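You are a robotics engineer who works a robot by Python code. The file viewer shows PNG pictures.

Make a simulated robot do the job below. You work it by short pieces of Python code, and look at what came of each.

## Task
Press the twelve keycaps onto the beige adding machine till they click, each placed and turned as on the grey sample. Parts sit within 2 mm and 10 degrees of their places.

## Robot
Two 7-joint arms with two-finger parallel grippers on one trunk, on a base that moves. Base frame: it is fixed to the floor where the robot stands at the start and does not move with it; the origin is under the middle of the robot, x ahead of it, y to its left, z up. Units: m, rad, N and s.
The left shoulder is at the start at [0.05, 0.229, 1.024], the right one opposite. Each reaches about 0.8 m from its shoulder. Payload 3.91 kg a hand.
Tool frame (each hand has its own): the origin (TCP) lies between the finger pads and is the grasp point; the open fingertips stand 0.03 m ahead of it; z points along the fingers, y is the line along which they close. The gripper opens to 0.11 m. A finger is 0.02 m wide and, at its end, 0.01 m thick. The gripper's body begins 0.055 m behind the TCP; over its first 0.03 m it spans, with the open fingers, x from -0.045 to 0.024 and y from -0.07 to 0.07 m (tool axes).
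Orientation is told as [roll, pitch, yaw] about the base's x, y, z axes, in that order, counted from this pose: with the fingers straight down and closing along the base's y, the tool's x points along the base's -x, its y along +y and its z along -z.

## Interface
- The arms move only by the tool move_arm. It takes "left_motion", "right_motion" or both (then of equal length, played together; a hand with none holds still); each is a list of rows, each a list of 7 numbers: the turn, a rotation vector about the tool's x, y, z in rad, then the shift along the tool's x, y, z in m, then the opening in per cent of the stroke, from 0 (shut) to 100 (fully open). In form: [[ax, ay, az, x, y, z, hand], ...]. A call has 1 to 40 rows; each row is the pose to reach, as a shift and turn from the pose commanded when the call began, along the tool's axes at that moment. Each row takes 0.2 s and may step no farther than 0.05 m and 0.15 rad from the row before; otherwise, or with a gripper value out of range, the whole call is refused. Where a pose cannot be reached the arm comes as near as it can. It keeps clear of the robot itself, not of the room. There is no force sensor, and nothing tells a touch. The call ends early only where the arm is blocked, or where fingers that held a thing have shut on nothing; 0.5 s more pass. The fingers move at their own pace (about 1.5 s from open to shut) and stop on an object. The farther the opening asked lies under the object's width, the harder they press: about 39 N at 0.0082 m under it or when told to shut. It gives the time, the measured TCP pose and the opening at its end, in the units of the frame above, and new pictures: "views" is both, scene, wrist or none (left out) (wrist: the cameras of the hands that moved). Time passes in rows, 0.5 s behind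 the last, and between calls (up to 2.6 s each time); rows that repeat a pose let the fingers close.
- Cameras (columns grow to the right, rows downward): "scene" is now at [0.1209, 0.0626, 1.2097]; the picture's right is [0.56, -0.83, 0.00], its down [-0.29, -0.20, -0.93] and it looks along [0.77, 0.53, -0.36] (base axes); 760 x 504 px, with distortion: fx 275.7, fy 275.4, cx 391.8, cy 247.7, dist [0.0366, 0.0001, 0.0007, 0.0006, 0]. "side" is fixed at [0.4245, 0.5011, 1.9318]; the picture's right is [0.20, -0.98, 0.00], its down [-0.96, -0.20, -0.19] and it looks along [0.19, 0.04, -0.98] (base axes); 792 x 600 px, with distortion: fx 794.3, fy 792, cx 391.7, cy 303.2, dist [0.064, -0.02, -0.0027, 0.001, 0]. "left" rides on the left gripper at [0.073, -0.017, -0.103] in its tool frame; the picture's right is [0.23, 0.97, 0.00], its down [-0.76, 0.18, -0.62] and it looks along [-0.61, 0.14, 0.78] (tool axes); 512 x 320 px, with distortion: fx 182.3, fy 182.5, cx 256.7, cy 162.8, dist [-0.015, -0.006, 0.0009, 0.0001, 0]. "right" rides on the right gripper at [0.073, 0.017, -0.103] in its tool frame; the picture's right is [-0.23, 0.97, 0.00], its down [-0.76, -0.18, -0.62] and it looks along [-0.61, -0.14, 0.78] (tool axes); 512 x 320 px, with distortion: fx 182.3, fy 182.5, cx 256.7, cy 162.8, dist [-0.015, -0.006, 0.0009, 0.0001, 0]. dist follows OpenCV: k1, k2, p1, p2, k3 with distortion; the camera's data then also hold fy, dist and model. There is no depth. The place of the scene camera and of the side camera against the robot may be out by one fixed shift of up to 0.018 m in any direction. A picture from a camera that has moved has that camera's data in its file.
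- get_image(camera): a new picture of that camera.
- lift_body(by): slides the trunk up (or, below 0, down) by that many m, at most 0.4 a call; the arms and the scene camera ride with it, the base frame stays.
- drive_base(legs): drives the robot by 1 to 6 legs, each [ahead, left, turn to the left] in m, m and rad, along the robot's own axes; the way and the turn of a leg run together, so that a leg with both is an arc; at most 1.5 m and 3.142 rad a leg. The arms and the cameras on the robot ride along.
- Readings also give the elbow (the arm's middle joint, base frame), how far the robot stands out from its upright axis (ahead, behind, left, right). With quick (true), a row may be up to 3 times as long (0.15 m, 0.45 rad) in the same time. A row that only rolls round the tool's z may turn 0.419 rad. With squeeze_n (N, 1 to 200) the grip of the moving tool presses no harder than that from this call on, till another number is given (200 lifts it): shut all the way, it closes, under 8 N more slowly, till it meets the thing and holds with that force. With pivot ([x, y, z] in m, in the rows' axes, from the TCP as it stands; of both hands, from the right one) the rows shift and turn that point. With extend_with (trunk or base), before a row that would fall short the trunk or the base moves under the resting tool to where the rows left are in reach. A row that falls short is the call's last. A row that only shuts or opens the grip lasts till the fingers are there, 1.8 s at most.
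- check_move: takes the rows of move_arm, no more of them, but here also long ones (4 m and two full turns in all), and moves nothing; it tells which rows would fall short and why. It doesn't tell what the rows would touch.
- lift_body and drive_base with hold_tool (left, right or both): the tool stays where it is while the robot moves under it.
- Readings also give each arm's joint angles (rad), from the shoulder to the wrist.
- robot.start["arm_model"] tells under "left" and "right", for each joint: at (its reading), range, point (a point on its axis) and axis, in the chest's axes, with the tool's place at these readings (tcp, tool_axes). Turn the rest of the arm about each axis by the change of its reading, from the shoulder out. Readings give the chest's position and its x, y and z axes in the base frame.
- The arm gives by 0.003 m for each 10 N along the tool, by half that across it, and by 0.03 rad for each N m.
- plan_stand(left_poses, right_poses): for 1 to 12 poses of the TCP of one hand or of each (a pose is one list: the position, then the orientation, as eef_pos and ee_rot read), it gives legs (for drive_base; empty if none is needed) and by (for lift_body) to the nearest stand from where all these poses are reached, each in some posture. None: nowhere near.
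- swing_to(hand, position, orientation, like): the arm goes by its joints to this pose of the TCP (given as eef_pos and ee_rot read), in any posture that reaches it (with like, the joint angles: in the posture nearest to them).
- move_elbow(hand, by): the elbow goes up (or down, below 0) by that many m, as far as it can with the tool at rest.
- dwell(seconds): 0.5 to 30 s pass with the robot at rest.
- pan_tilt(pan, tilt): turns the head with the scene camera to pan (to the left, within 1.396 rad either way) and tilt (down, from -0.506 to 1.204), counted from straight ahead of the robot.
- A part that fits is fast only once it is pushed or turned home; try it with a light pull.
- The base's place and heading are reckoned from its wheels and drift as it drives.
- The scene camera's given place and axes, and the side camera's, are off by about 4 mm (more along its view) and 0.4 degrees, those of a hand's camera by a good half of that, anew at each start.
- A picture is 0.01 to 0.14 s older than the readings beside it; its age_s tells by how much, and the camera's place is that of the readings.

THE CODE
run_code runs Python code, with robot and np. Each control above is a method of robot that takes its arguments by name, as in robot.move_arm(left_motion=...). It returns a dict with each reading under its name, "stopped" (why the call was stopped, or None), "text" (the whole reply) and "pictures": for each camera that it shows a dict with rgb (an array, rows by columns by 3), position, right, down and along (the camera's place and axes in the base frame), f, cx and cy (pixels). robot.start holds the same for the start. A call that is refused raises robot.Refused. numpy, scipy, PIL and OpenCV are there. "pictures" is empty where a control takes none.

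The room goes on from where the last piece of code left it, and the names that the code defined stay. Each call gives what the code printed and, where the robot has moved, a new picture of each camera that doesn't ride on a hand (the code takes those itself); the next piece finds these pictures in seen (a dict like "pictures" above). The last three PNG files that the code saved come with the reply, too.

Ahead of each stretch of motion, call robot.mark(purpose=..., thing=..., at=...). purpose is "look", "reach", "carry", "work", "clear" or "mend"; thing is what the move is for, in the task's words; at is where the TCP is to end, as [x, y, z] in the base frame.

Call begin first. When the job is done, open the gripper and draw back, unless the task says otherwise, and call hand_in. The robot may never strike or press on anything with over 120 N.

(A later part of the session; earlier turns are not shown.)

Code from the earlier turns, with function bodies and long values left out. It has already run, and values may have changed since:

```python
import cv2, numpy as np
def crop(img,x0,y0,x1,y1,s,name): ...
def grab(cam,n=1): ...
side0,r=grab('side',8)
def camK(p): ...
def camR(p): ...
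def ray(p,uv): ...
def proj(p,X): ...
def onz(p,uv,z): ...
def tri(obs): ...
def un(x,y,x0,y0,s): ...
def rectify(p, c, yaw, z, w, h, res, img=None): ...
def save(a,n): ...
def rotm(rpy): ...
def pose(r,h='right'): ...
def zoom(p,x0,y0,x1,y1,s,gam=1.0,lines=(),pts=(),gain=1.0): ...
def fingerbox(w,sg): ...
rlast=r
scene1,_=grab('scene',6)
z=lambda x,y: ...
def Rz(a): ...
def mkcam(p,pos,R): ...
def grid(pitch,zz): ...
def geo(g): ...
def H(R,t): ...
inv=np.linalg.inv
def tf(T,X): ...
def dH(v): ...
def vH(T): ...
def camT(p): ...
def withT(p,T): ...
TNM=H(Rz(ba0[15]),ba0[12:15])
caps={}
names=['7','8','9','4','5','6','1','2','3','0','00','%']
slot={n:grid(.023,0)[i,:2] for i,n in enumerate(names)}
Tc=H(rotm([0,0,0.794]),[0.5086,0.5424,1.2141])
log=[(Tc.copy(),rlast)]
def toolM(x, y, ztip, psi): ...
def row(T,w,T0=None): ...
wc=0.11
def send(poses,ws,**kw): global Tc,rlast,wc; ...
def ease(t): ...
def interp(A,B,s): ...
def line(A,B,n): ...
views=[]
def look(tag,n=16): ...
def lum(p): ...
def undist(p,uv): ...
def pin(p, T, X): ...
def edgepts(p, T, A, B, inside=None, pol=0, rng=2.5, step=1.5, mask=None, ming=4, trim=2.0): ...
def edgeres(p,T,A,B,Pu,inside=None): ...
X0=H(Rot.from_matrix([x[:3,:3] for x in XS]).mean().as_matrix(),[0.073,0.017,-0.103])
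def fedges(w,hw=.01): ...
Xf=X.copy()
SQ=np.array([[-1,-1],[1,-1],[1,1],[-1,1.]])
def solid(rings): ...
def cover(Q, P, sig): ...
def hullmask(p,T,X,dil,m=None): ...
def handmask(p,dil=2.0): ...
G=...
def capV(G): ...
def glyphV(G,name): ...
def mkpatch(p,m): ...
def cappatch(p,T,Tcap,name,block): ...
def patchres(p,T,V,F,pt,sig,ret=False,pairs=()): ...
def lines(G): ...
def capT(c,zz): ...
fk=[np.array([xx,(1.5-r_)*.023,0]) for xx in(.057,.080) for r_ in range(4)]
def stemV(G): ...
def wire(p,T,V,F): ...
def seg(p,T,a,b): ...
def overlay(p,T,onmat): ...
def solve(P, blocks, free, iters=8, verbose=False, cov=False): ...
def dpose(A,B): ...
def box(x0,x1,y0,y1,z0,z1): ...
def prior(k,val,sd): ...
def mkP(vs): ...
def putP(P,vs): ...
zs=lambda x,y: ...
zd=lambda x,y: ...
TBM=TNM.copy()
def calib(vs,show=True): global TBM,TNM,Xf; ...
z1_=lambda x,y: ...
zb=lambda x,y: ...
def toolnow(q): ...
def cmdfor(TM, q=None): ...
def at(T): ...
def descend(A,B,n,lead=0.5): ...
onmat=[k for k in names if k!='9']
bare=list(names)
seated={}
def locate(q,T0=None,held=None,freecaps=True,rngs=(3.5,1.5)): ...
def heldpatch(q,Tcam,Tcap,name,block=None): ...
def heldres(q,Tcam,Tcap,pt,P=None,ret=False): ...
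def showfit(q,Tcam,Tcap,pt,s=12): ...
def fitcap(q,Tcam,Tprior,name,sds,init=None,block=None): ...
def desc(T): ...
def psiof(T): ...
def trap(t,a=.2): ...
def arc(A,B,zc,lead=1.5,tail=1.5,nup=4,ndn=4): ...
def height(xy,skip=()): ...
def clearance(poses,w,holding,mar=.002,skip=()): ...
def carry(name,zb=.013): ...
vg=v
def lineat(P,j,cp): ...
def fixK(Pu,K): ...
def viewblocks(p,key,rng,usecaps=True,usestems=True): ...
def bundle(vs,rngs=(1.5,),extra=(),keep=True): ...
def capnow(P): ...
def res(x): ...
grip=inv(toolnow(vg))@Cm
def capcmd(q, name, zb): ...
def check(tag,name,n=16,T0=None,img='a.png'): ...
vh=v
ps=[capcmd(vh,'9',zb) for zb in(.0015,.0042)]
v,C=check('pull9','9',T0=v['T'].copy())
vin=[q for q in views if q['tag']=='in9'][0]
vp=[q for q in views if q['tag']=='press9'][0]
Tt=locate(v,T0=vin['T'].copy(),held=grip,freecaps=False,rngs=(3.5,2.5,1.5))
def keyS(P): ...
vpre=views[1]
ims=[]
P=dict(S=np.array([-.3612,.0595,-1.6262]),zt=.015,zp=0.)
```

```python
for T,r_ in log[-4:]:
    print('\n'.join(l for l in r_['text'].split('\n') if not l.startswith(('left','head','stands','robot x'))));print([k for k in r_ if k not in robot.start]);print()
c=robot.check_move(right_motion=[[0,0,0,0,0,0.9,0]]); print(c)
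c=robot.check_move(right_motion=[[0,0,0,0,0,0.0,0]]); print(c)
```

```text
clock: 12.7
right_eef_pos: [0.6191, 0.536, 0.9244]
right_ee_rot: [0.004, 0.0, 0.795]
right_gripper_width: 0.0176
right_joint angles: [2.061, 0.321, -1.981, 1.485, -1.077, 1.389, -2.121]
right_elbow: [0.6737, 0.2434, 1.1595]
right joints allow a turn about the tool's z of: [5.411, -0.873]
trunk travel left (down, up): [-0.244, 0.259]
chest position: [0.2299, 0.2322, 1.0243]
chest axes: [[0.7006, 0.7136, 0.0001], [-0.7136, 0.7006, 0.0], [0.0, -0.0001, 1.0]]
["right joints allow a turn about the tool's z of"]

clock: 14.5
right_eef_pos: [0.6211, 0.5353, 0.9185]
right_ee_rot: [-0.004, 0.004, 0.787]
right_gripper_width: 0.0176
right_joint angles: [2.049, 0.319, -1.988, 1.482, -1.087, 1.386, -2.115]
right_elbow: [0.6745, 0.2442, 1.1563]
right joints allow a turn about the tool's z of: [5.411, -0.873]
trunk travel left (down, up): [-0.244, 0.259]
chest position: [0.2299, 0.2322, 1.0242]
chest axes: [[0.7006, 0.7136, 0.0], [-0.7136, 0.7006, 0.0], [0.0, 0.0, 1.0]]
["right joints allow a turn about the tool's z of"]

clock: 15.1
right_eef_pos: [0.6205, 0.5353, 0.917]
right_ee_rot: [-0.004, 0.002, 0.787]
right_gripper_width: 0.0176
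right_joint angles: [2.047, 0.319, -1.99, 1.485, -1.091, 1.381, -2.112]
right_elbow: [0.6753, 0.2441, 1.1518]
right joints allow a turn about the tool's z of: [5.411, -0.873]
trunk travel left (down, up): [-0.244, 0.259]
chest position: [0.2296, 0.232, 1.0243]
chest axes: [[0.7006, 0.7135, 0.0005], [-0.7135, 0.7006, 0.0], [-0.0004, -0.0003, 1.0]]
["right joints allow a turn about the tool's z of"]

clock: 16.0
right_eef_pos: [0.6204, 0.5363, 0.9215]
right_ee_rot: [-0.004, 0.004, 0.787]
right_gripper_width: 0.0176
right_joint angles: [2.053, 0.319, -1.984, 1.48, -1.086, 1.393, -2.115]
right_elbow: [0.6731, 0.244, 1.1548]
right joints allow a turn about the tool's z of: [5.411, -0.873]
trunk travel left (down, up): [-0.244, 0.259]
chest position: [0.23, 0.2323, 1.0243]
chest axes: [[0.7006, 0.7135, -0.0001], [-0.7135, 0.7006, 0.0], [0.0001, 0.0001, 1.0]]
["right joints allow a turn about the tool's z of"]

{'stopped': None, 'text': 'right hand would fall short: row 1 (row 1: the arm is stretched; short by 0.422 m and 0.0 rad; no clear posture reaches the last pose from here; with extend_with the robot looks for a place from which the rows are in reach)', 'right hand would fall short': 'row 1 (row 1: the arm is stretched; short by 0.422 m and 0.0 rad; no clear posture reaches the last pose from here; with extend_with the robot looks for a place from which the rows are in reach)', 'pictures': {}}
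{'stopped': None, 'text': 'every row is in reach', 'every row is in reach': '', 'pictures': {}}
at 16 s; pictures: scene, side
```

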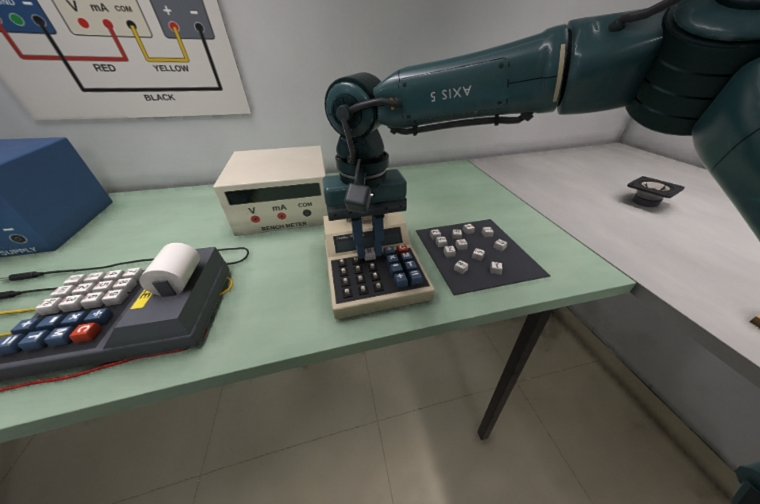

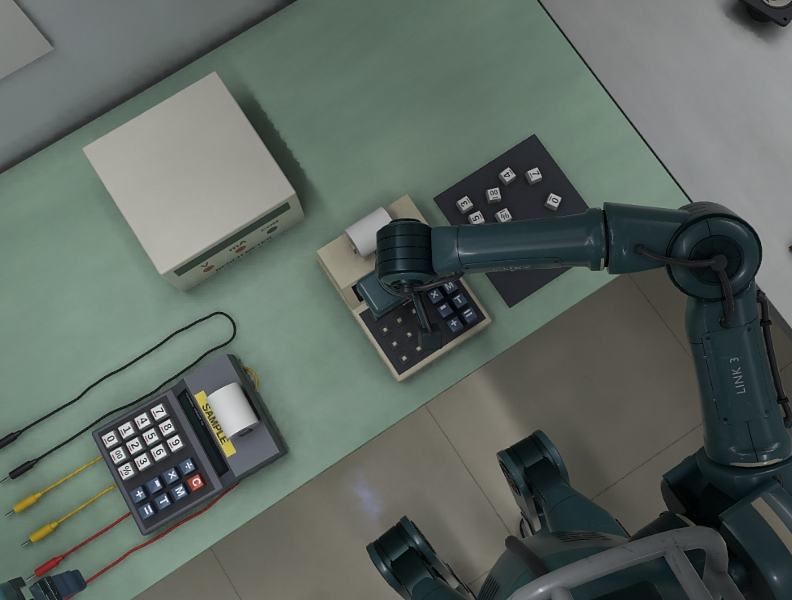

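```python
SEAT=.0025
ps=[capcmd(vin,'9',zb*1e-3) for zb in(10,16,19,17,12,8,4,0,-3.5,-4.5,-4.5,-1,2,3.2,3.6,3.6)]
robot.mark(purpose="work",thing="keycap 9",at=at(ps[-1]))
r=send(ps,[0]*len(ps)); print(r['chest axes'],r['chest position'])
v,C=check('pull9c','9',T0=vin['T'].copy())
```

```text
rows 16 t 19.2 stopped None err [ 0.8  0.3 -1.3 -2.8  6.   2.3] w 0.0176 q [2.037, 0.325, -1.976, 1.484, -1.098, 1.391, -2.115]
[[0.7006, 0.7136, 0.0001], [-0.7136, 0.7006, 0.0], [-0.0001, 0.0, 1.0]] [0.2298, 0.2322, 1.0242]
pull9c tip [23.   34.53  9.4 ] tip-cmd [-0.59  0.12 -1.46] rot [-4.5  0.6  1.6] sd [0.04 0.05 0.04 0.29 0.17 0.09] npts [18, 64, 60, 48, 57, 10, 66]
  rigid grip -> (array([23.18, 34.61,  2.11]), array([ 0.1, -0.9, -0.2]))  on-stem z 2.09  slip [ 0.14  0.13 11.53]
at 19 s; pictures: scene, side, a.png
```

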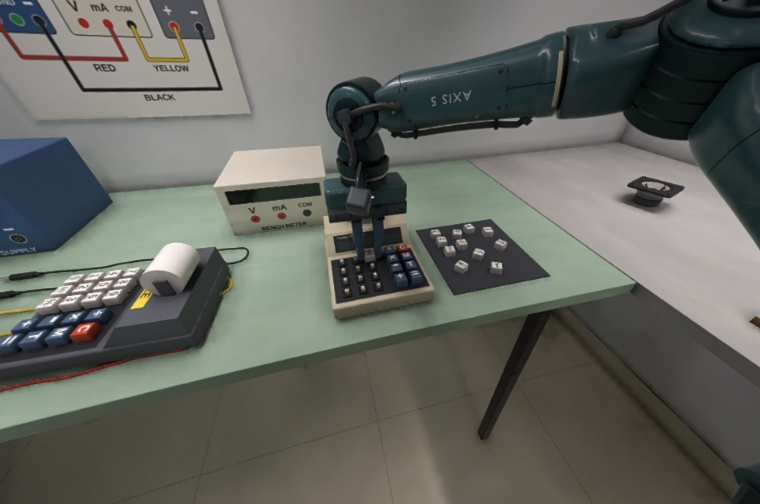

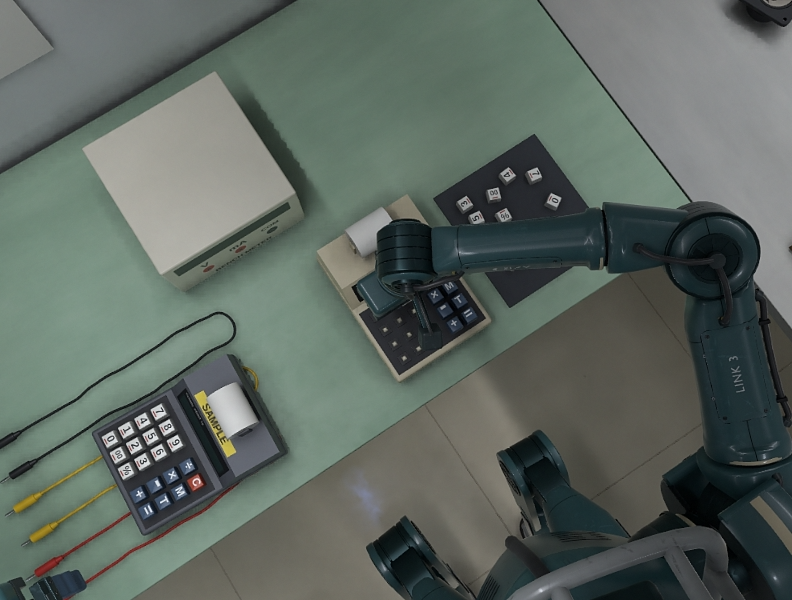

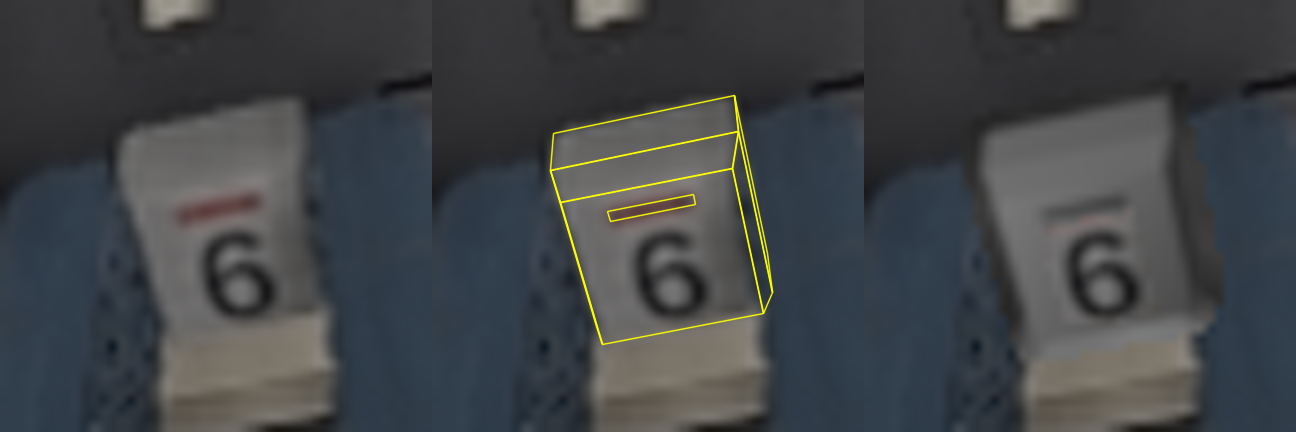

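```python
ps=[capcmd(vin,'9',.0044)]
robot.mark(purpose="work",thing="keycap 9",at=at(ps[-1]))
r=send(ps,[0]*len(ps)); print(r['chest axes'],r['chest position'])
v,C=check('pull9d','9',T0=v['T'].copy())
if C[2,3]<.0025:
    robot.mark(purpose="clear",thing="keycap 9",at=at(Tc))
    r=send([Tc],[.022]); print(r['chest axes'],r['chest position'])
    v,C=check('open9','9',T0=v['T'].copy(),img='b.png')
```

```text
rows 1 t 19.7 stopped None err [ 0.7  0.3 -2.1 -1.4  4.6  2.3] w 0.0176 q [2.039, 0.325, -1.976, 1.487, -1.1, 1.389, -2.114]
[[0.7006, 0.7135, -0.0004], [-0.7135, 0.7006, 0.0], [0.0003, 0.0003, 1.0]] [0.2302, 0.2325, 1.0242]
pull9d tip [23.01 34.53  9.41] tip-cmd [-0.58  0.12 -2.24] rot [-2.6 -0.3  1.2] sd [0.04 0.05 0.04 0.29 0.17 0.1 ] npts [18, 64, 60, 48, 56, 11, 66]
  rigid grip -> (array([23.19, 34.62,  2.12]), array([ 0.1, -0.8, -0.3]))  on-stem z 2.09  slip [0.13 0.16 9.99]
rows 1 t 20.7 stopped None err [-0.7  0.1 -0.8  2.2  1.1 -0.7] w 0.0226 q [2.04, 0.325, -1.974, 1.484, -1.098, 1.393, -2.114]
[[0.7006, 0.7135, 0.0], [-0.7135, 0.7006, 0.0], [0.0, 0.0, 1.0]] [0.2299, 0.2322, 1.0243]
open9 tip [23.06 34.61 11.55] tip-cmd [-0.53  0.19 -0.11] rot [-1.6 -0.3  1. ] sd [0.04 0.05 0.04 0.29 0.18 0.09] npts [16, 63, 59, 49, 58, 10, 66]
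  rigid grip -> (array([23.24, 34.71,  4.26]), array([ 0.1, -0.8, -0.3]))  on-stem z 2.25  slip [ 1.2   0.42 16.08]
at 21 s; pictures: scene, side, a.png, b.png
```

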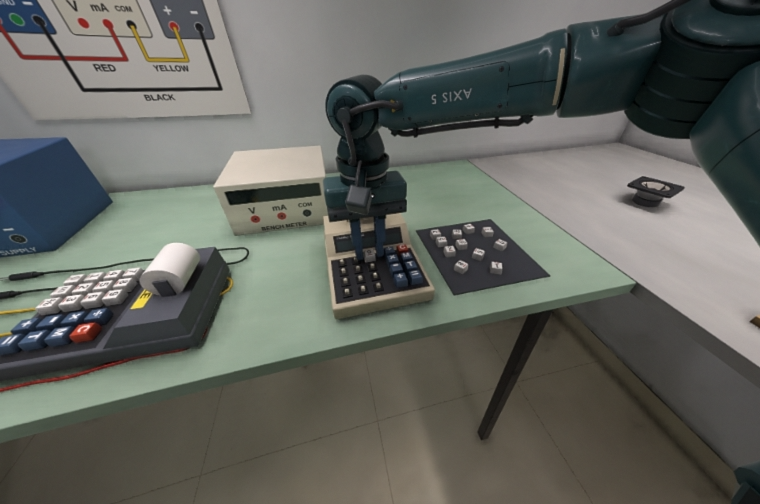

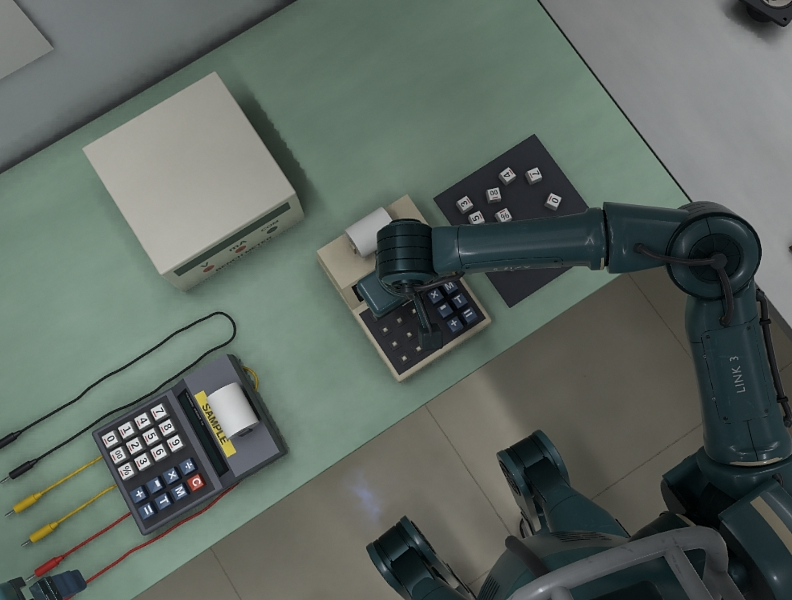

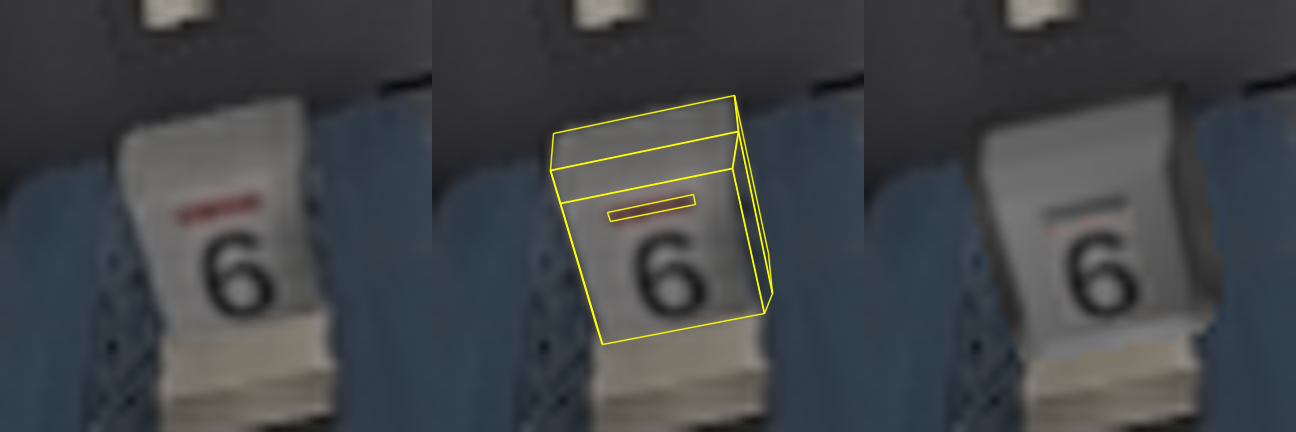

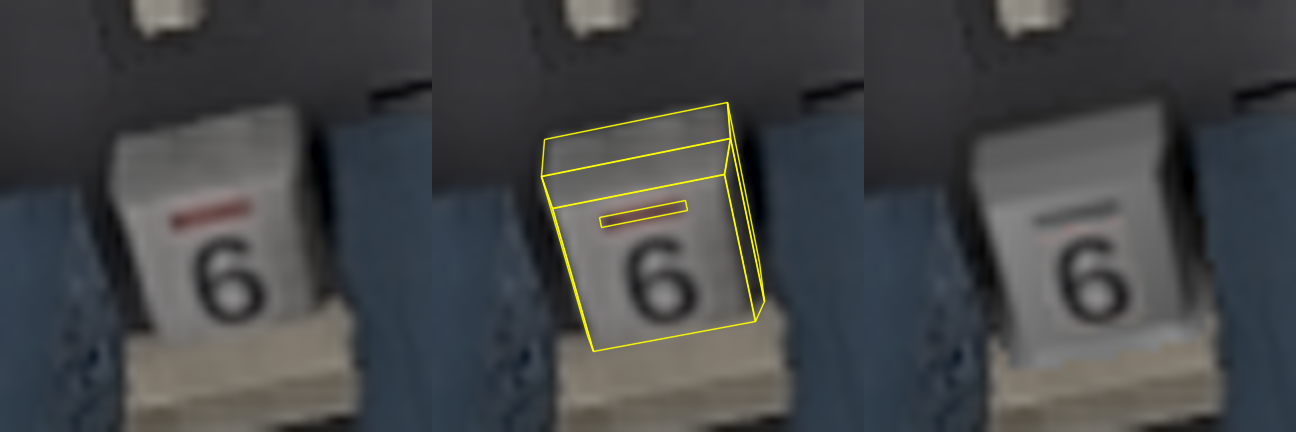

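```python
SEAT=.0021
bare.remove('9')
calv=[q for q in views if q['tag'] in('right1','pre9','grip9','in9','open9')]
gc=inv(Xf)@grip
calib(calv)
def wrap(a): return (a-np.radians(30))%(2*np.pi)+np.radians(30)-2*np.pi
def pickpose(name,psq,ztip,shift=0.):
    c=caps[name]; return toolM(c[0],c[1],ztip,wrap(c[2]+np.radians(psq)))@H(np.eye(3),[shift,0,0])
def reach(name,psq,w=.026,shift=0.,d=.005):
    top=G['mz']+G['ch']; B=TNM@pickpose(name,psq,top+.007,shift); E=TNM@pickpose(name,psq,top-d,shift)
    ps=arc(Tc,B,.042,lead=1.5,tail=2,nup=4,ndn=5); cl=clearance(ps,w,False,mar=0.0005,skip=bare); print('clear',cl,'psi',np.degrees(psiof(B))); assert cl[0]>.002
    robot.mark(purpose="reach",thing="keycap "+name,at=at(E))
    return send(ps,[wc]*2+[w]*(len(ps)-2))
def grasp(name,psq,shift=0.,d=.005,sq=25):
    global grip,vg
    q=look('pre'+name); locate(q,rngs=(4,2.5,1.5)); calv.append(q)
    print('cap moved',np.round((q['caps'][name]-caps[name])*1e3,2)); caps[name]=q['caps'][name]
    TM=pickpose(name,psq,G['mz']+G['ch']-d,shift); B=cmdfor(TM,q)
    assert np.linalg.norm((B-TNM@TM)[:3,3])<.004
    robot.mark(purpose="reach",thing="keycap "+name,at=at(B))
    r=send(descend(Tc,B,4)+[B],[wc]*4+[0],squeeze_n=sq)
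    assert .014<r['right_gripper_width']<.0185
    onmat.remove(name); vg=look('grip'+name,24)
    Tt=locate(vg,T0=TM@Xf,held=inv(TM)@capT(caps[name],G['mz']),rngs=(3.5,2,1.5))
    Cm,sd,pt,cc=fitcap(vg,vg['T'],capT(caps[name],G['mz']),name,[.003,.003,.00005,.003,.003,.05]); grip=inv(Tt)@Cm; vg['held']=grip
    print('cap shift',np.round((Cm[:2,3]-caps[name][:2])*1e3,2),'grip',desc(grip),round(cc,2))
    save(np.vstack([zoom(q,40,0,472,190,3,.8,overlay(q,q['T'],q['onmat'])),showfit(vg,vg['T'],Cm,pt,9)]),'a.png')
def carry(name,zb=.013):
    B=TNM@capT([*slot[name],0],zb)@inv(grip)
    tip=tf(inv(TNM)@B,[0,0,.03]); B=TNM@toolM(*tip,psiof(B))
    ps=arc(Tc,B,.046,lead=1.5,tail=2.5,nup=4,ndn=5); cl=clearance(ps,.0176,True,skip=(name,)); print('clear',cl); assert cl[0]>.002
    robot.mark(purpose="carry",thing="keycap "+name,at=at(B))
    return send(ps,[0]*len(ps))
r=reach('3',-90)
q=look('t'); locate(q,rngs=(4,2.5,1.5)); views.pop(); print(r['chest axes'])
```

```text
X-X0 [ 2.5039 -0.5941 -3.2341 -2.3134 -3.9794 -2.0632] tip shift [ 0.114   0.0258 -0.0203]
N [ 0.5799  0.5273  0.8763  0.0006 -0.0006 -0.7738] B [ 0.58    0.5268  0.8761  0.0003  0.0002 -0.7762]
right1   cmd [-0.9  0.2  0.7  0.6 -0.5  1.6] read [-0.1  0.6  0.7 -0.9 -2.9  0.2] cam [-2.1 -0.6  0.2  0.1 -0.4 -1. ]
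pre9     cmd [ 1.3  0.  -0.2  1.9  4.3 -2.2] read [-0.4 -0.2 -0.3 -1.4  3.5  2. ] cam [ 0.1 -0.5  0.7 -0.   1.5  1.5]
grip9    cmd [ 1.1 -0.1  0.1  2.9  4.6 -1.9] read [ 0.7  0.2  0.5  1.1 -0.1 -0.8] cam [0.7 0.2 0.6 1.6 0.9 0.7]
in9      cmd [-0.9 -0.2 -0.2 -1.3 -3.   0.2] read [-0.2  0.1 -1.2  1.4 -0.8 -1. ] cam [ 0.7 -0.4 -0.3 -0.2 -1.4 -0.7]
open9    cmd [-0.5 -0.  -0.4 -1.3  0.2  1.4] read [ 0.5  0.1  0.2 -2.7 -1.5 -0.4] cam [-0.   0.6 -1.1 -1.1 -0.1  0.1]
clear (0.0058, np.float64(1.4)) psi -0.5066726960554252
rows 10 t 23.2 stopped None err [-2.4 -0.2 -0.3 -1.7  2.1  2.8] w 0.0262 q [1.97, 0.543, -2.044, 1.29, -1.168, 1.435, -2.503]
t tip [168.62 101.51  -6.9 ] tip-cmd [-1.51 -1.07 -0.25] rot [-4.1 -3.5  5.9] sd [0.14 0.07 0.12 0.44 0.8  0.24] npts [76, 18, 104, 44, 61]
[[0.7006, 0.7135, 0.0], [-0.7135, 0.7006, 0.0], [0.0, 0.0, 1.0]]
at 23 s; pictures: scene, side
```

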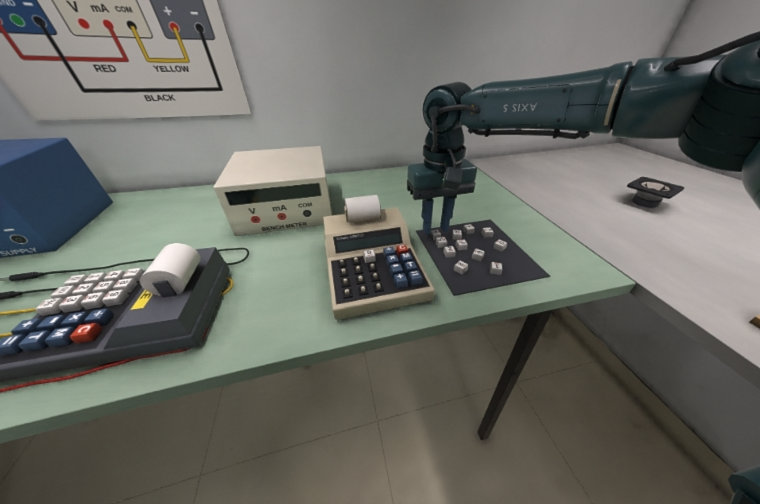

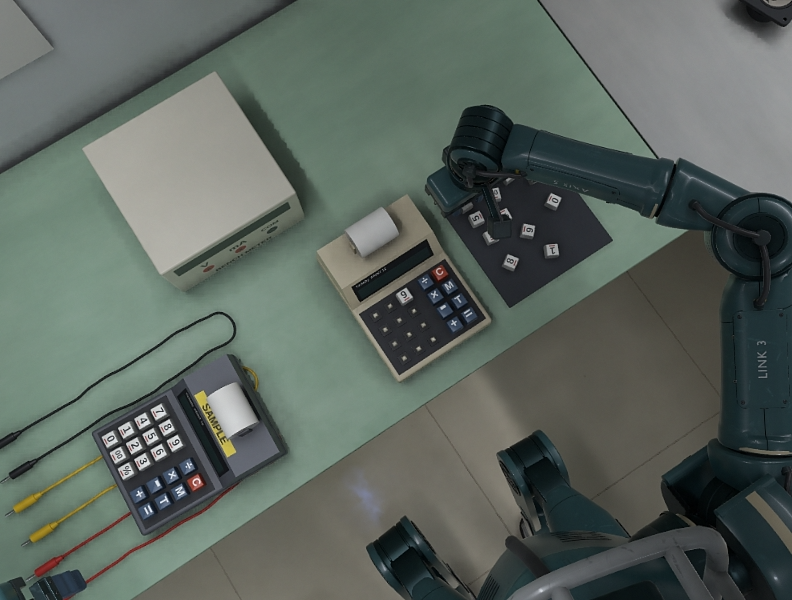

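```python
grasp('3',-90)
r=carry('3')
def hover(name,n=24):
    global vh
    vh=look('hov'+name,n); Tt=locate(vh,held=grip,freecaps=False,rngs=(5,3,1.5))
    g2,sd,pt,cc=fitcap(vh,Xf,grip,name,[.003,.003,.00005,.005,.005,.05])
    print('cap',desc(Tt@grip),'slot',slot[name]*1e3,'slip',np.round(dpose(g2,grip)*1e3,2)[[0,1,5]],'chest',rlast['chest axes'][0][2])
    save(np.vstack([zoom(vh,40,0,472,190,3,.8,overlay(vh,vh['T'],onmat)),showfit(vh,Xf,g2,pt,9)]),'b.png')
hover('3')
```

```text
pre3 tip [168.62 101.5   -6.89] tip-cmd [-1.51 -1.07 -0.24] rot [-4.1 -3.5  5.9] sd [0.14 0.07 0.12 0.43 0.8  0.24] npts [76, 18, 104, 44, 61]
cap moved [ 0.18 -0.32 -2.11]
rows 5 t 25.2 stopped None err [-0.3  0.4 -0.1 -1.7  2.1  2.8] w 0.0168 q [1.951, 0.546, -2.047, 1.286, -1.18, 1.415, -2.499]
grip3 tip [171.46 103.64 -18.19] tip-cmd [-0.36  0.31  0.22] rot [-3.1 -4.3  5.3] sd [0.12 0.06 0.11 0.42 0.75 0.24] npts [69, 15, 103, 42, 71]
cap shift [ 1.21 -0.02] grip (array([ 1.38, -0.04, 37.54]), array([ -0.3,   0.3, 179.7])) 0.53
clear (0.0115, np.float64(17.0))
rows 17 t 28.9 stopped None err [-0.7 -0.5 -0.3 -0.3  2.1  5. ] w 0.0168 q [2.267, 0.312, -2.171, 1.693, -0.915, 1.22, -0.529]
hov3 tip [ 23.69 -11.57  19.44] tip-cmd [-0.72 -0.16 -1.09] rot [-6.1  3.4  5.9] sd [0.38 0.26 0.11 1.55 2.5  0.52] npts [46, 43, 67]
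cap (array([ 22.29, -11.67,  11.91]), array([ 0.3, -0. , -0.1])) slot [ 23.  -11.5] slip [-0.02  0.09 -2.7 ] chest 0.0
at 29 s; pictures: scene, side, a.png, b.png
```

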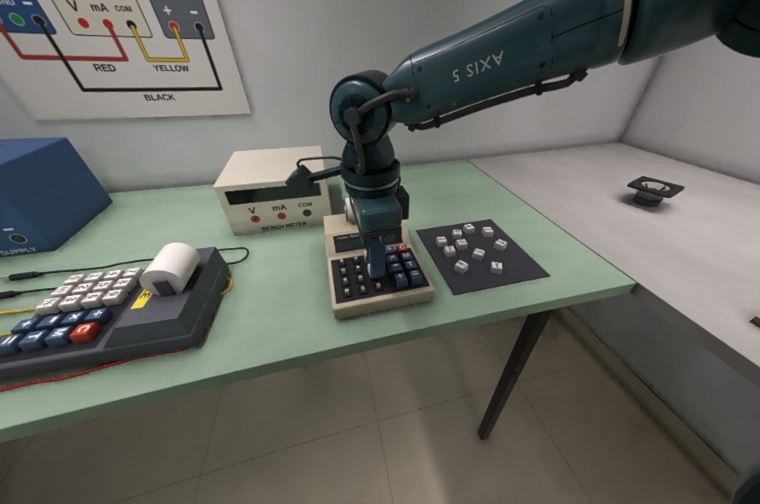

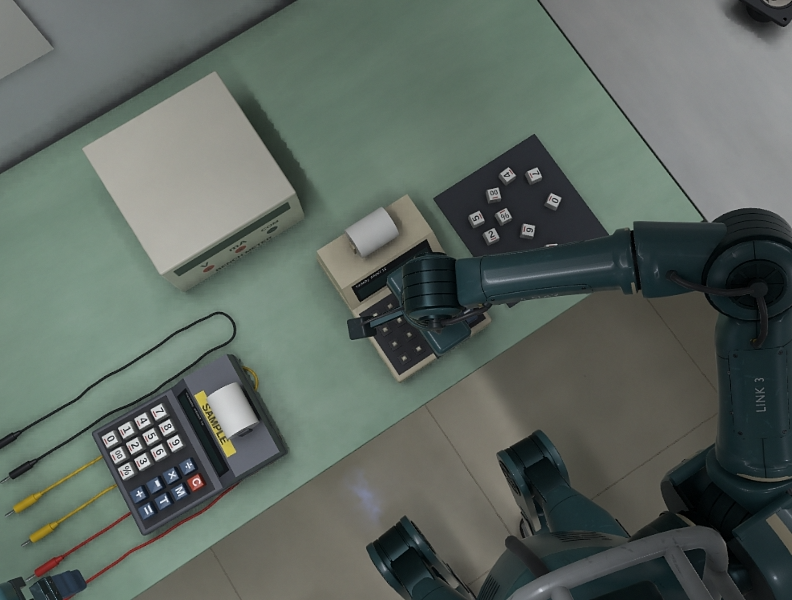

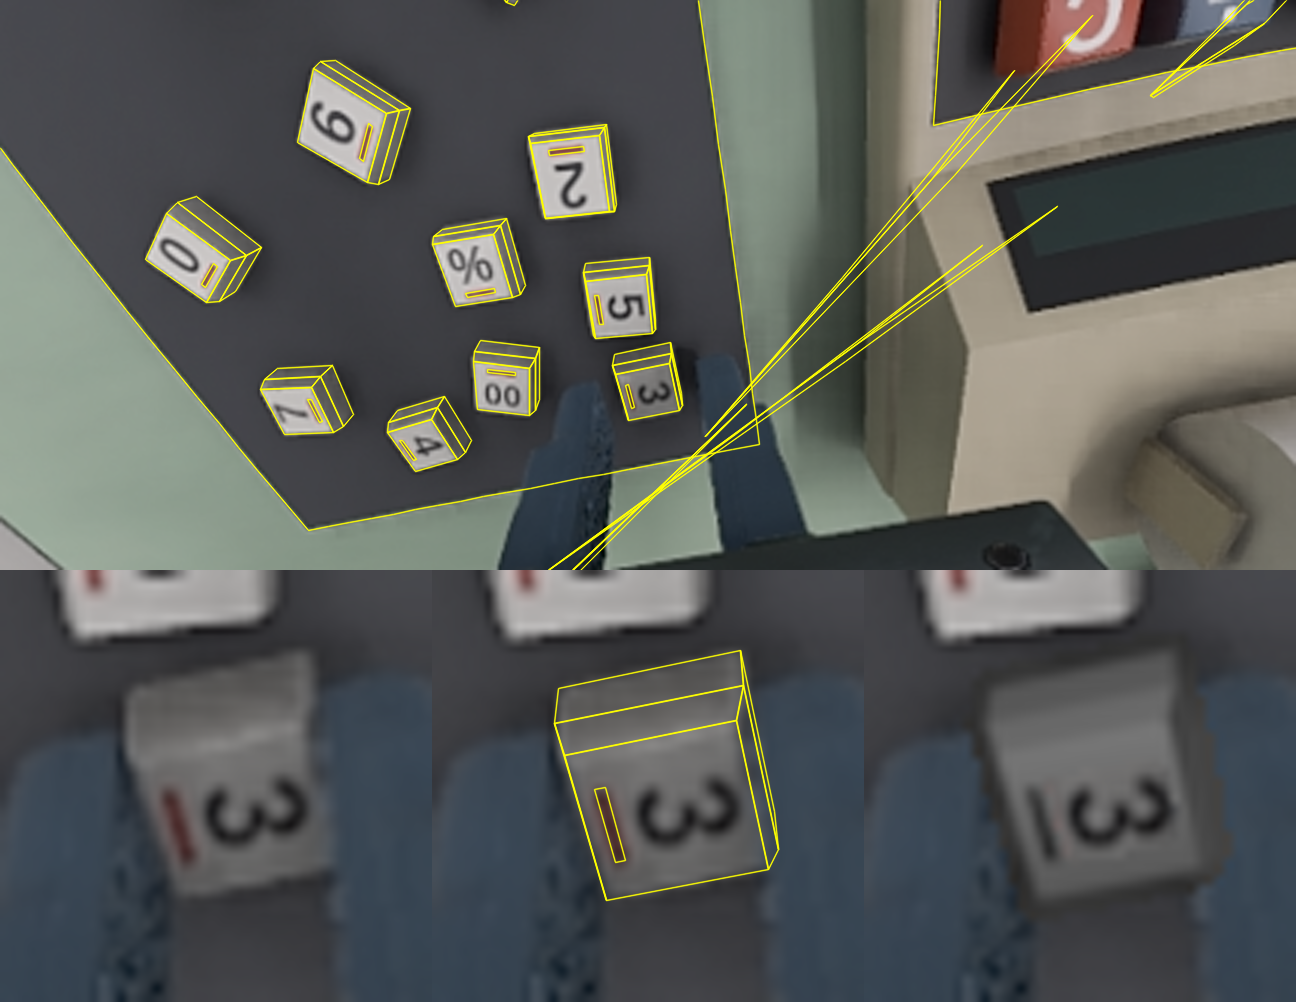

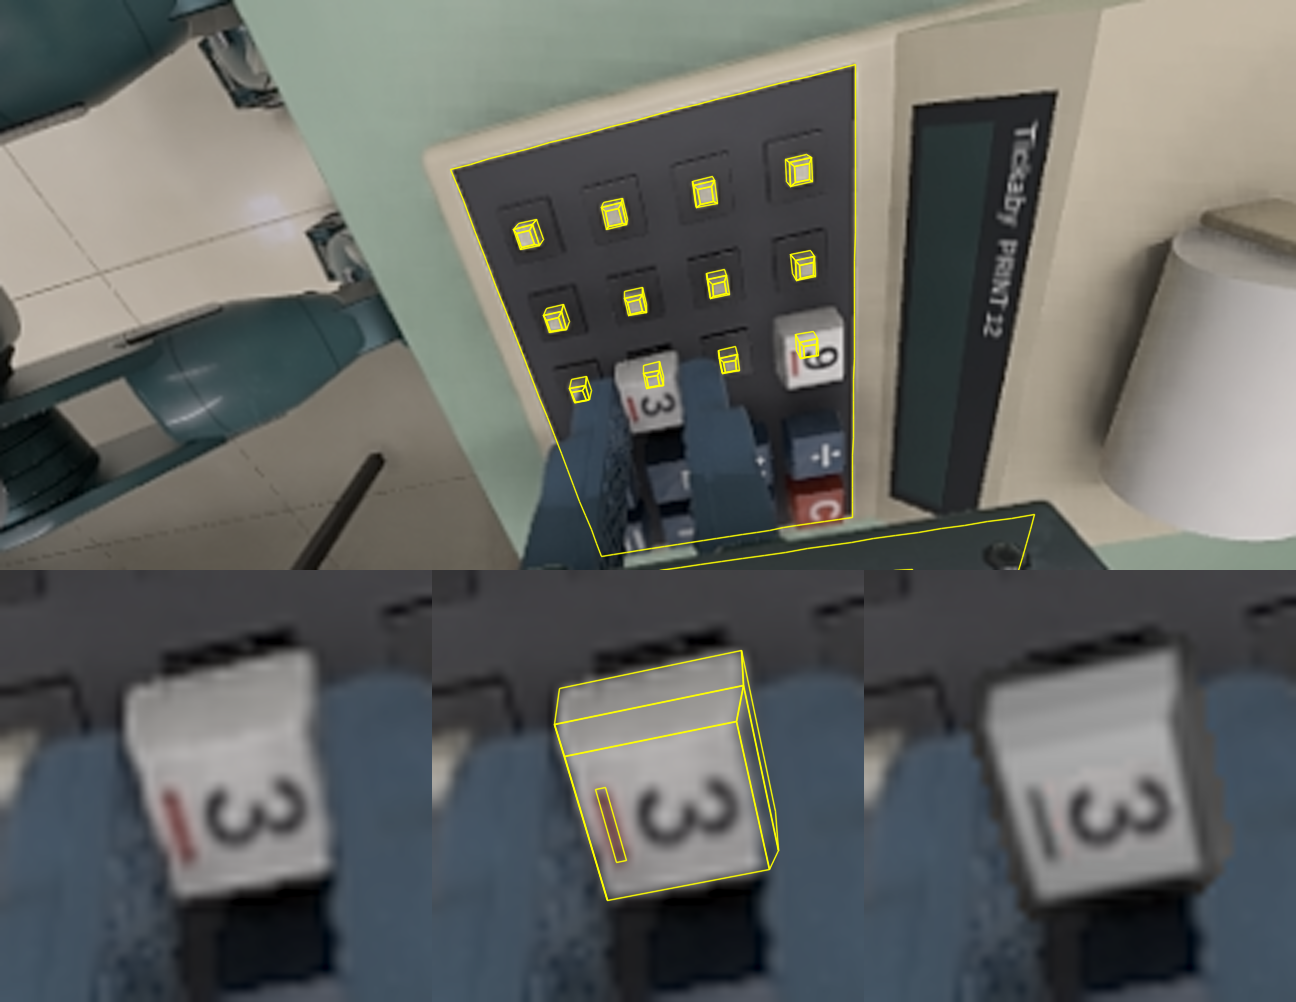

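```python
def wire(p,T,V,F):
    c=(V-T[:3,3])@T[:3,:3]
    if (c[:,2]<.02).any() or (np.hypot(c[:,0],c[:,1])>1.9*c[:,2]).any(): return []
    uv=proj(withT(p,T),V); L=[]
    for f in F:
        q=uv[f]
        if (q[:,0]*np.roll(q[:,1],-1)-q[:,1]*np.roll(q[:,0],-1)).sum()<0: L.append(np.vstack([q,q[:1]]))
    return L
def tiperr(q): return tf(toolnow(q),[0,0,.03])-tf(inv(TNM)@q['Tc'],[0,0,.03])
def meanerr(pref): return np.mean([tiperr(q) for q in views if q['tag'].startswith(pref) and not q['tag'].startswith('press') and 'T' in q],0)
def shiftM(T,d): return H(np.eye(3),TNM[:3,:3]@np.asarray(d,float))@T
def guess(q,name,zb): return H(np.eye(3),np.r_[slot[name],zb]-(toolnow(q)@grip)[:3,3])@q['T']
def insert(name,zend=.0045):
    global vin
    d=0.5*(tiperr(vh)-meanerr(('hov','in','open'))); z0=(toolnow(vh)@grip)[2,3]
    ps=[shiftM(capcmd(vh,name,zb),d) for zb in(max(z0-.001,.0108),.009,.0065,zend)]
    robot.mark(purpose="carry",thing="keycap "+name,at=at(ps[-1]))
    r=send(ps,[0]*len(ps)); print('chest',r['chest axes'][0][2])
    vin,C=check('in'+name,name,T0=guess(vh,name,zend),img=None)
    return C[2,3]<.007 and np.abs(C[:2,3]-slot[name]).max()<.0015
def press(name,up=.0017):
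    d=0.5*(tiperr(vin)-meanerr(('hov','in','open')))*[0,0,1]
    ps=[shiftM(capcmd(vin,name,SEAT+dz),d) for dz in(-.001,-.005,-.0066,-.0066,-.003,0,up-.0004,up)]
    robot.mark(purpose="work",thing="keycap "+name,at=at(capcmd(vin,name,SEAT)))
    r=send(ps,[0]*len(ps)); print('chest',r['chest axes'][0][2])
    q,C=check('pull'+name,name,T0=guess(vin,name,SEAT+.0005),img='a.png')
    return q,C
def release(name,q):
    robot.mark(purpose="clear",thing="keycap "+name,at=at(Tc))
    r=send([Tc],[.0215]); q2,C=check('open'+name,name,T0=shiftT(q['T'],.0012),img='c.png'); calv.append(q2)
    sb=(toolnow(q2)-toolnow(q))[2,3]; seated[name]=sb; print('SPRING BACK %.2f mm'%(sb*1e3)); return sb
def shiftT(T,dz): return H(np.eye(3),[0,0,dz])@T
def seat(name):
    assert insert(name),'not in'
    q,C=press(name)
    assert C[2,3]<SEAT+.0006,'not down'
    sb=release(name,q); bare.remove(name); return sb
seat('3')
```

```text
rows 4 t 30.0 stopped None err [-1.  -0.1 -0.6 -1.   1.4  0.9] w 0.0168 q [2.255, 0.312, -2.178, 1.698, -0.923, 1.204, -0.518]
chest 0.0
in3 tip [ 24.53 -11.09  12.34] tip-cmd [-0.65  0.09 -0.66] rot [-7.7 -0.4  3.2] sd [0.34 0.24 0.1  1.46 2.33 0.49] npts [48, 44, 70]
  rigid grip -> (array([ 23.16, -11.19,   4.8 ]), array([-0.2, -0.1, -0.3]))  on-stem z 5.08  slip [-0.07  0.07  0.03]
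rows 8 t 31.7 stopped None err [-0.7 -0.7 -2.6  0.4  0.  -1.8] w 0.0168 q [2.251, 0.314, -2.176, 1.702, -0.93, 1.201, -0.511]
chest -0.0003
pull3 tip [ 24.28 -11.47   9.93] tip-cmd [-0.74  0.01 -2.14] rot [-4.5  3.3  0.1] sd [0.33 0.23 0.1  1.46 2.29 0.48] npts [48, 43, 71]
  rigid grip -> (array([ 22.88, -11.55,   2.4 ]), array([-0.2,  0.1, -0.1]))  on-stem z 2.41  slip [-0.14  0.07 -2.9 ]
rows 1 t 32.5 stopped None err [ 0.3  0.1  1.5  0.4  0.  -1.8] w 0.0211 q [2.253, 0.314, -2.175, 1.698, -0.929, 1.206, -0.515]
open3 tip [ 24.4  -11.34  12.2 ] tip-cmd [-0.62  0.14  0.13] rot [-6.6  4.6  0.2] sd [0.34 0.23 0.1  1.45 2.32 0.48] npts [48, 43, 70]
  rigid grip -> (array([ 22.99, -11.44,   4.67]), array([-0.2, -0.1,  0. ]))  on-stem z 2.41  slip [  1.12   0.34 -13.6 ]
SPRING BACK 2.27 mm
at 33 s; pictures: scene, side, a.png, c.png
```

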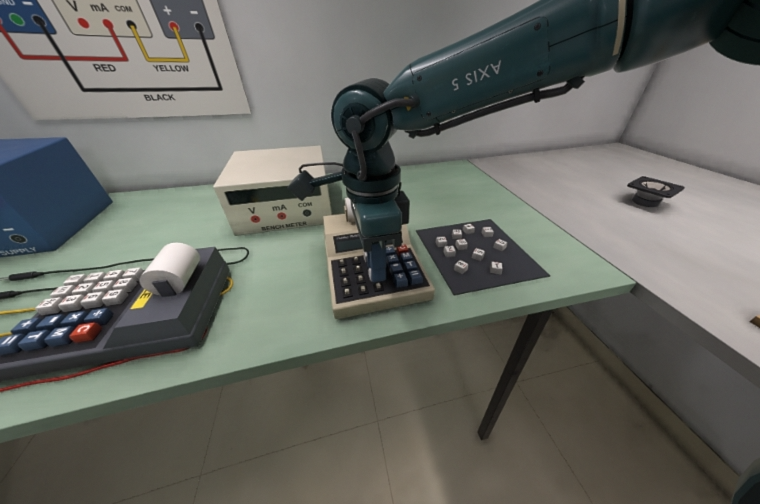

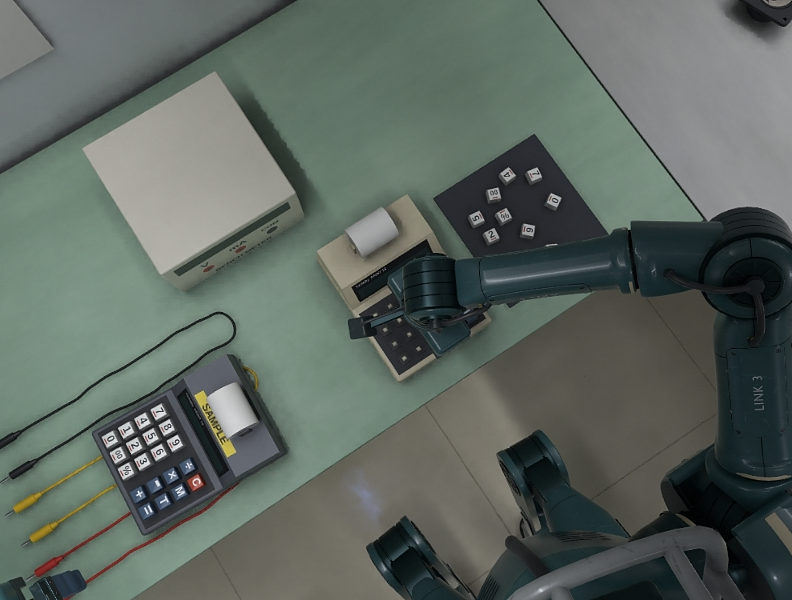

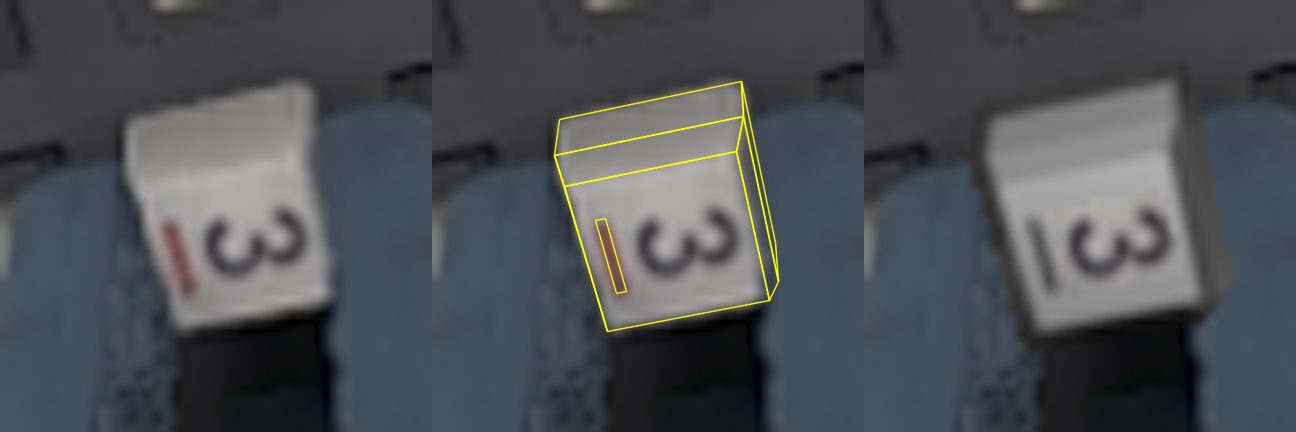

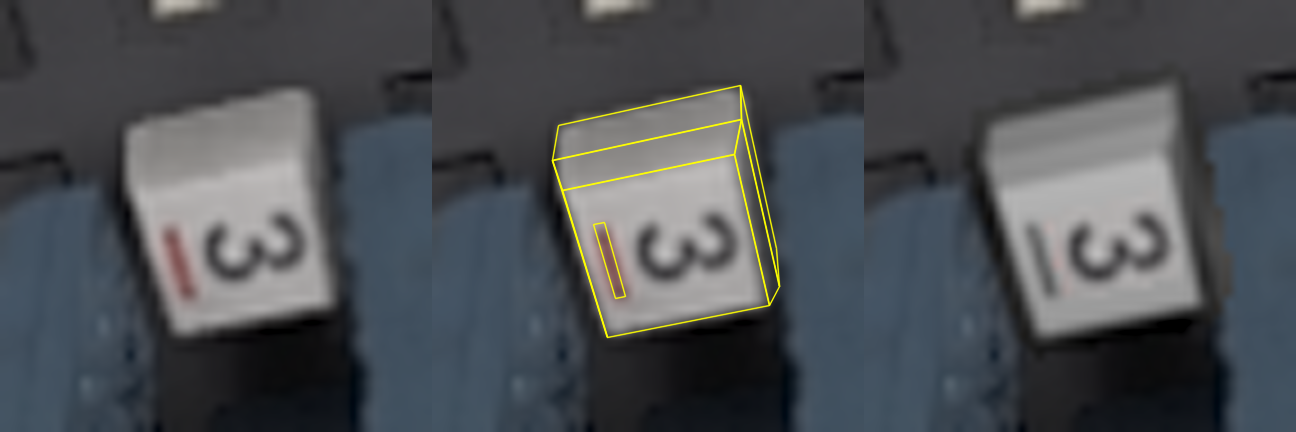

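```python
SEAT=.0022; press.__defaults__=(.0012,)
def cmdfor(TM,q=None,k=0.6):
    if q is None: return TNM@TM
    Tn=inv(TNM)@q['Tc'];Tt=toolnow(q); tip=[0,0,.03]
    e=k*(tf(Tt,tip)-tf(Tn,tip)); a=k*dpose(Tt,Tn)[5]; R=Rz(-a)@TM[:3,:3]
    return TNM@H(R,tf(TM,tip)-e-R@tip)
calib(calv,False)
reach('6',0); grasp('6',0); carry('6'); hover('6')
```

```text
X-X0 [ 2.7385 -0.3183 -3.3965 -0.1793 -3.7836 -2.4445] tip shift [ 0.3687  0.0392 -0.2034]
N [ 0.5802  0.5271  0.8763  0.0011 -0.0023 -0.7744] B [ 0.5798  0.5267  0.8763  0.0003 -0.0007 -0.7759]
clear (0.0124, np.float64(0.1)) psi -135.1801163706437
rows 11 t 35.1 stopped None err [-0.6 -1.6 -1.9  1.9 -4.5  1. ] w 0.0261 q [2.155, 0.831, -2.169, 1.705, -1.211, 1.386, -0.059]
pre6 tip [222.08  22.16  -7.65] tip-cmd [ 0.7  -0.07 -1.  ] rot [ 3.8 -5.5 -1. ] sd [0.13 0.13 0.06 0.69 0.64 0.29] npts [65, 7, 31, 74, 42, 71]
cap moved [-0.15 -0.33  8.44]
rows 5 t 36.9 stopped None err [-1.3  0.  -0.9  1.  -4.5  1. ] w 0.0173 q [2.133, 0.829, -2.173, 1.71, -1.227, 1.363, -0.061]
grip6 tip [220.85  22.56 -18.72] tip-cmd [ 0.05  0.62 -0.66] rot [ 4.5 -4.9 -0.9] sd [0.11 0.11 0.05 0.64 0.6  0.27] npts [68, 8, 35, 69, 45, 74]
cap shift [0.32 0.03] grip (array([-0.93, -0.01, 37.02]), array([ -89.5,   -0.3, -179.9])) 0.78
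clear (0.011, np.float64(24.0))
rows 24 t 42.1 stopped None err [-2.4  1.   0.2  2.7 -0.3  0.8] w 0.0173 q [1.955, 0.393, -1.789, 1.592, -1.222, 1.501, -1.986]
hov6 tip [21.05 10.45 20.15] tip-cmd [-1.97 -0.11  0.12] rot [ 3.2  0.7 -0.4] sd [0.05 0.06 0.06 0.37 0.22 0.12] npts [13, 90, 56, 61, 67, 57]
cap (array([21.06, 11.4 , 13.13]), array([-0. ,  0.1, -0.3])) slot [23.  11.5] slip [0.17 0.02 6.56] chest 0.0
at 42 s; pictures: scene, side, a.png, b.png
```

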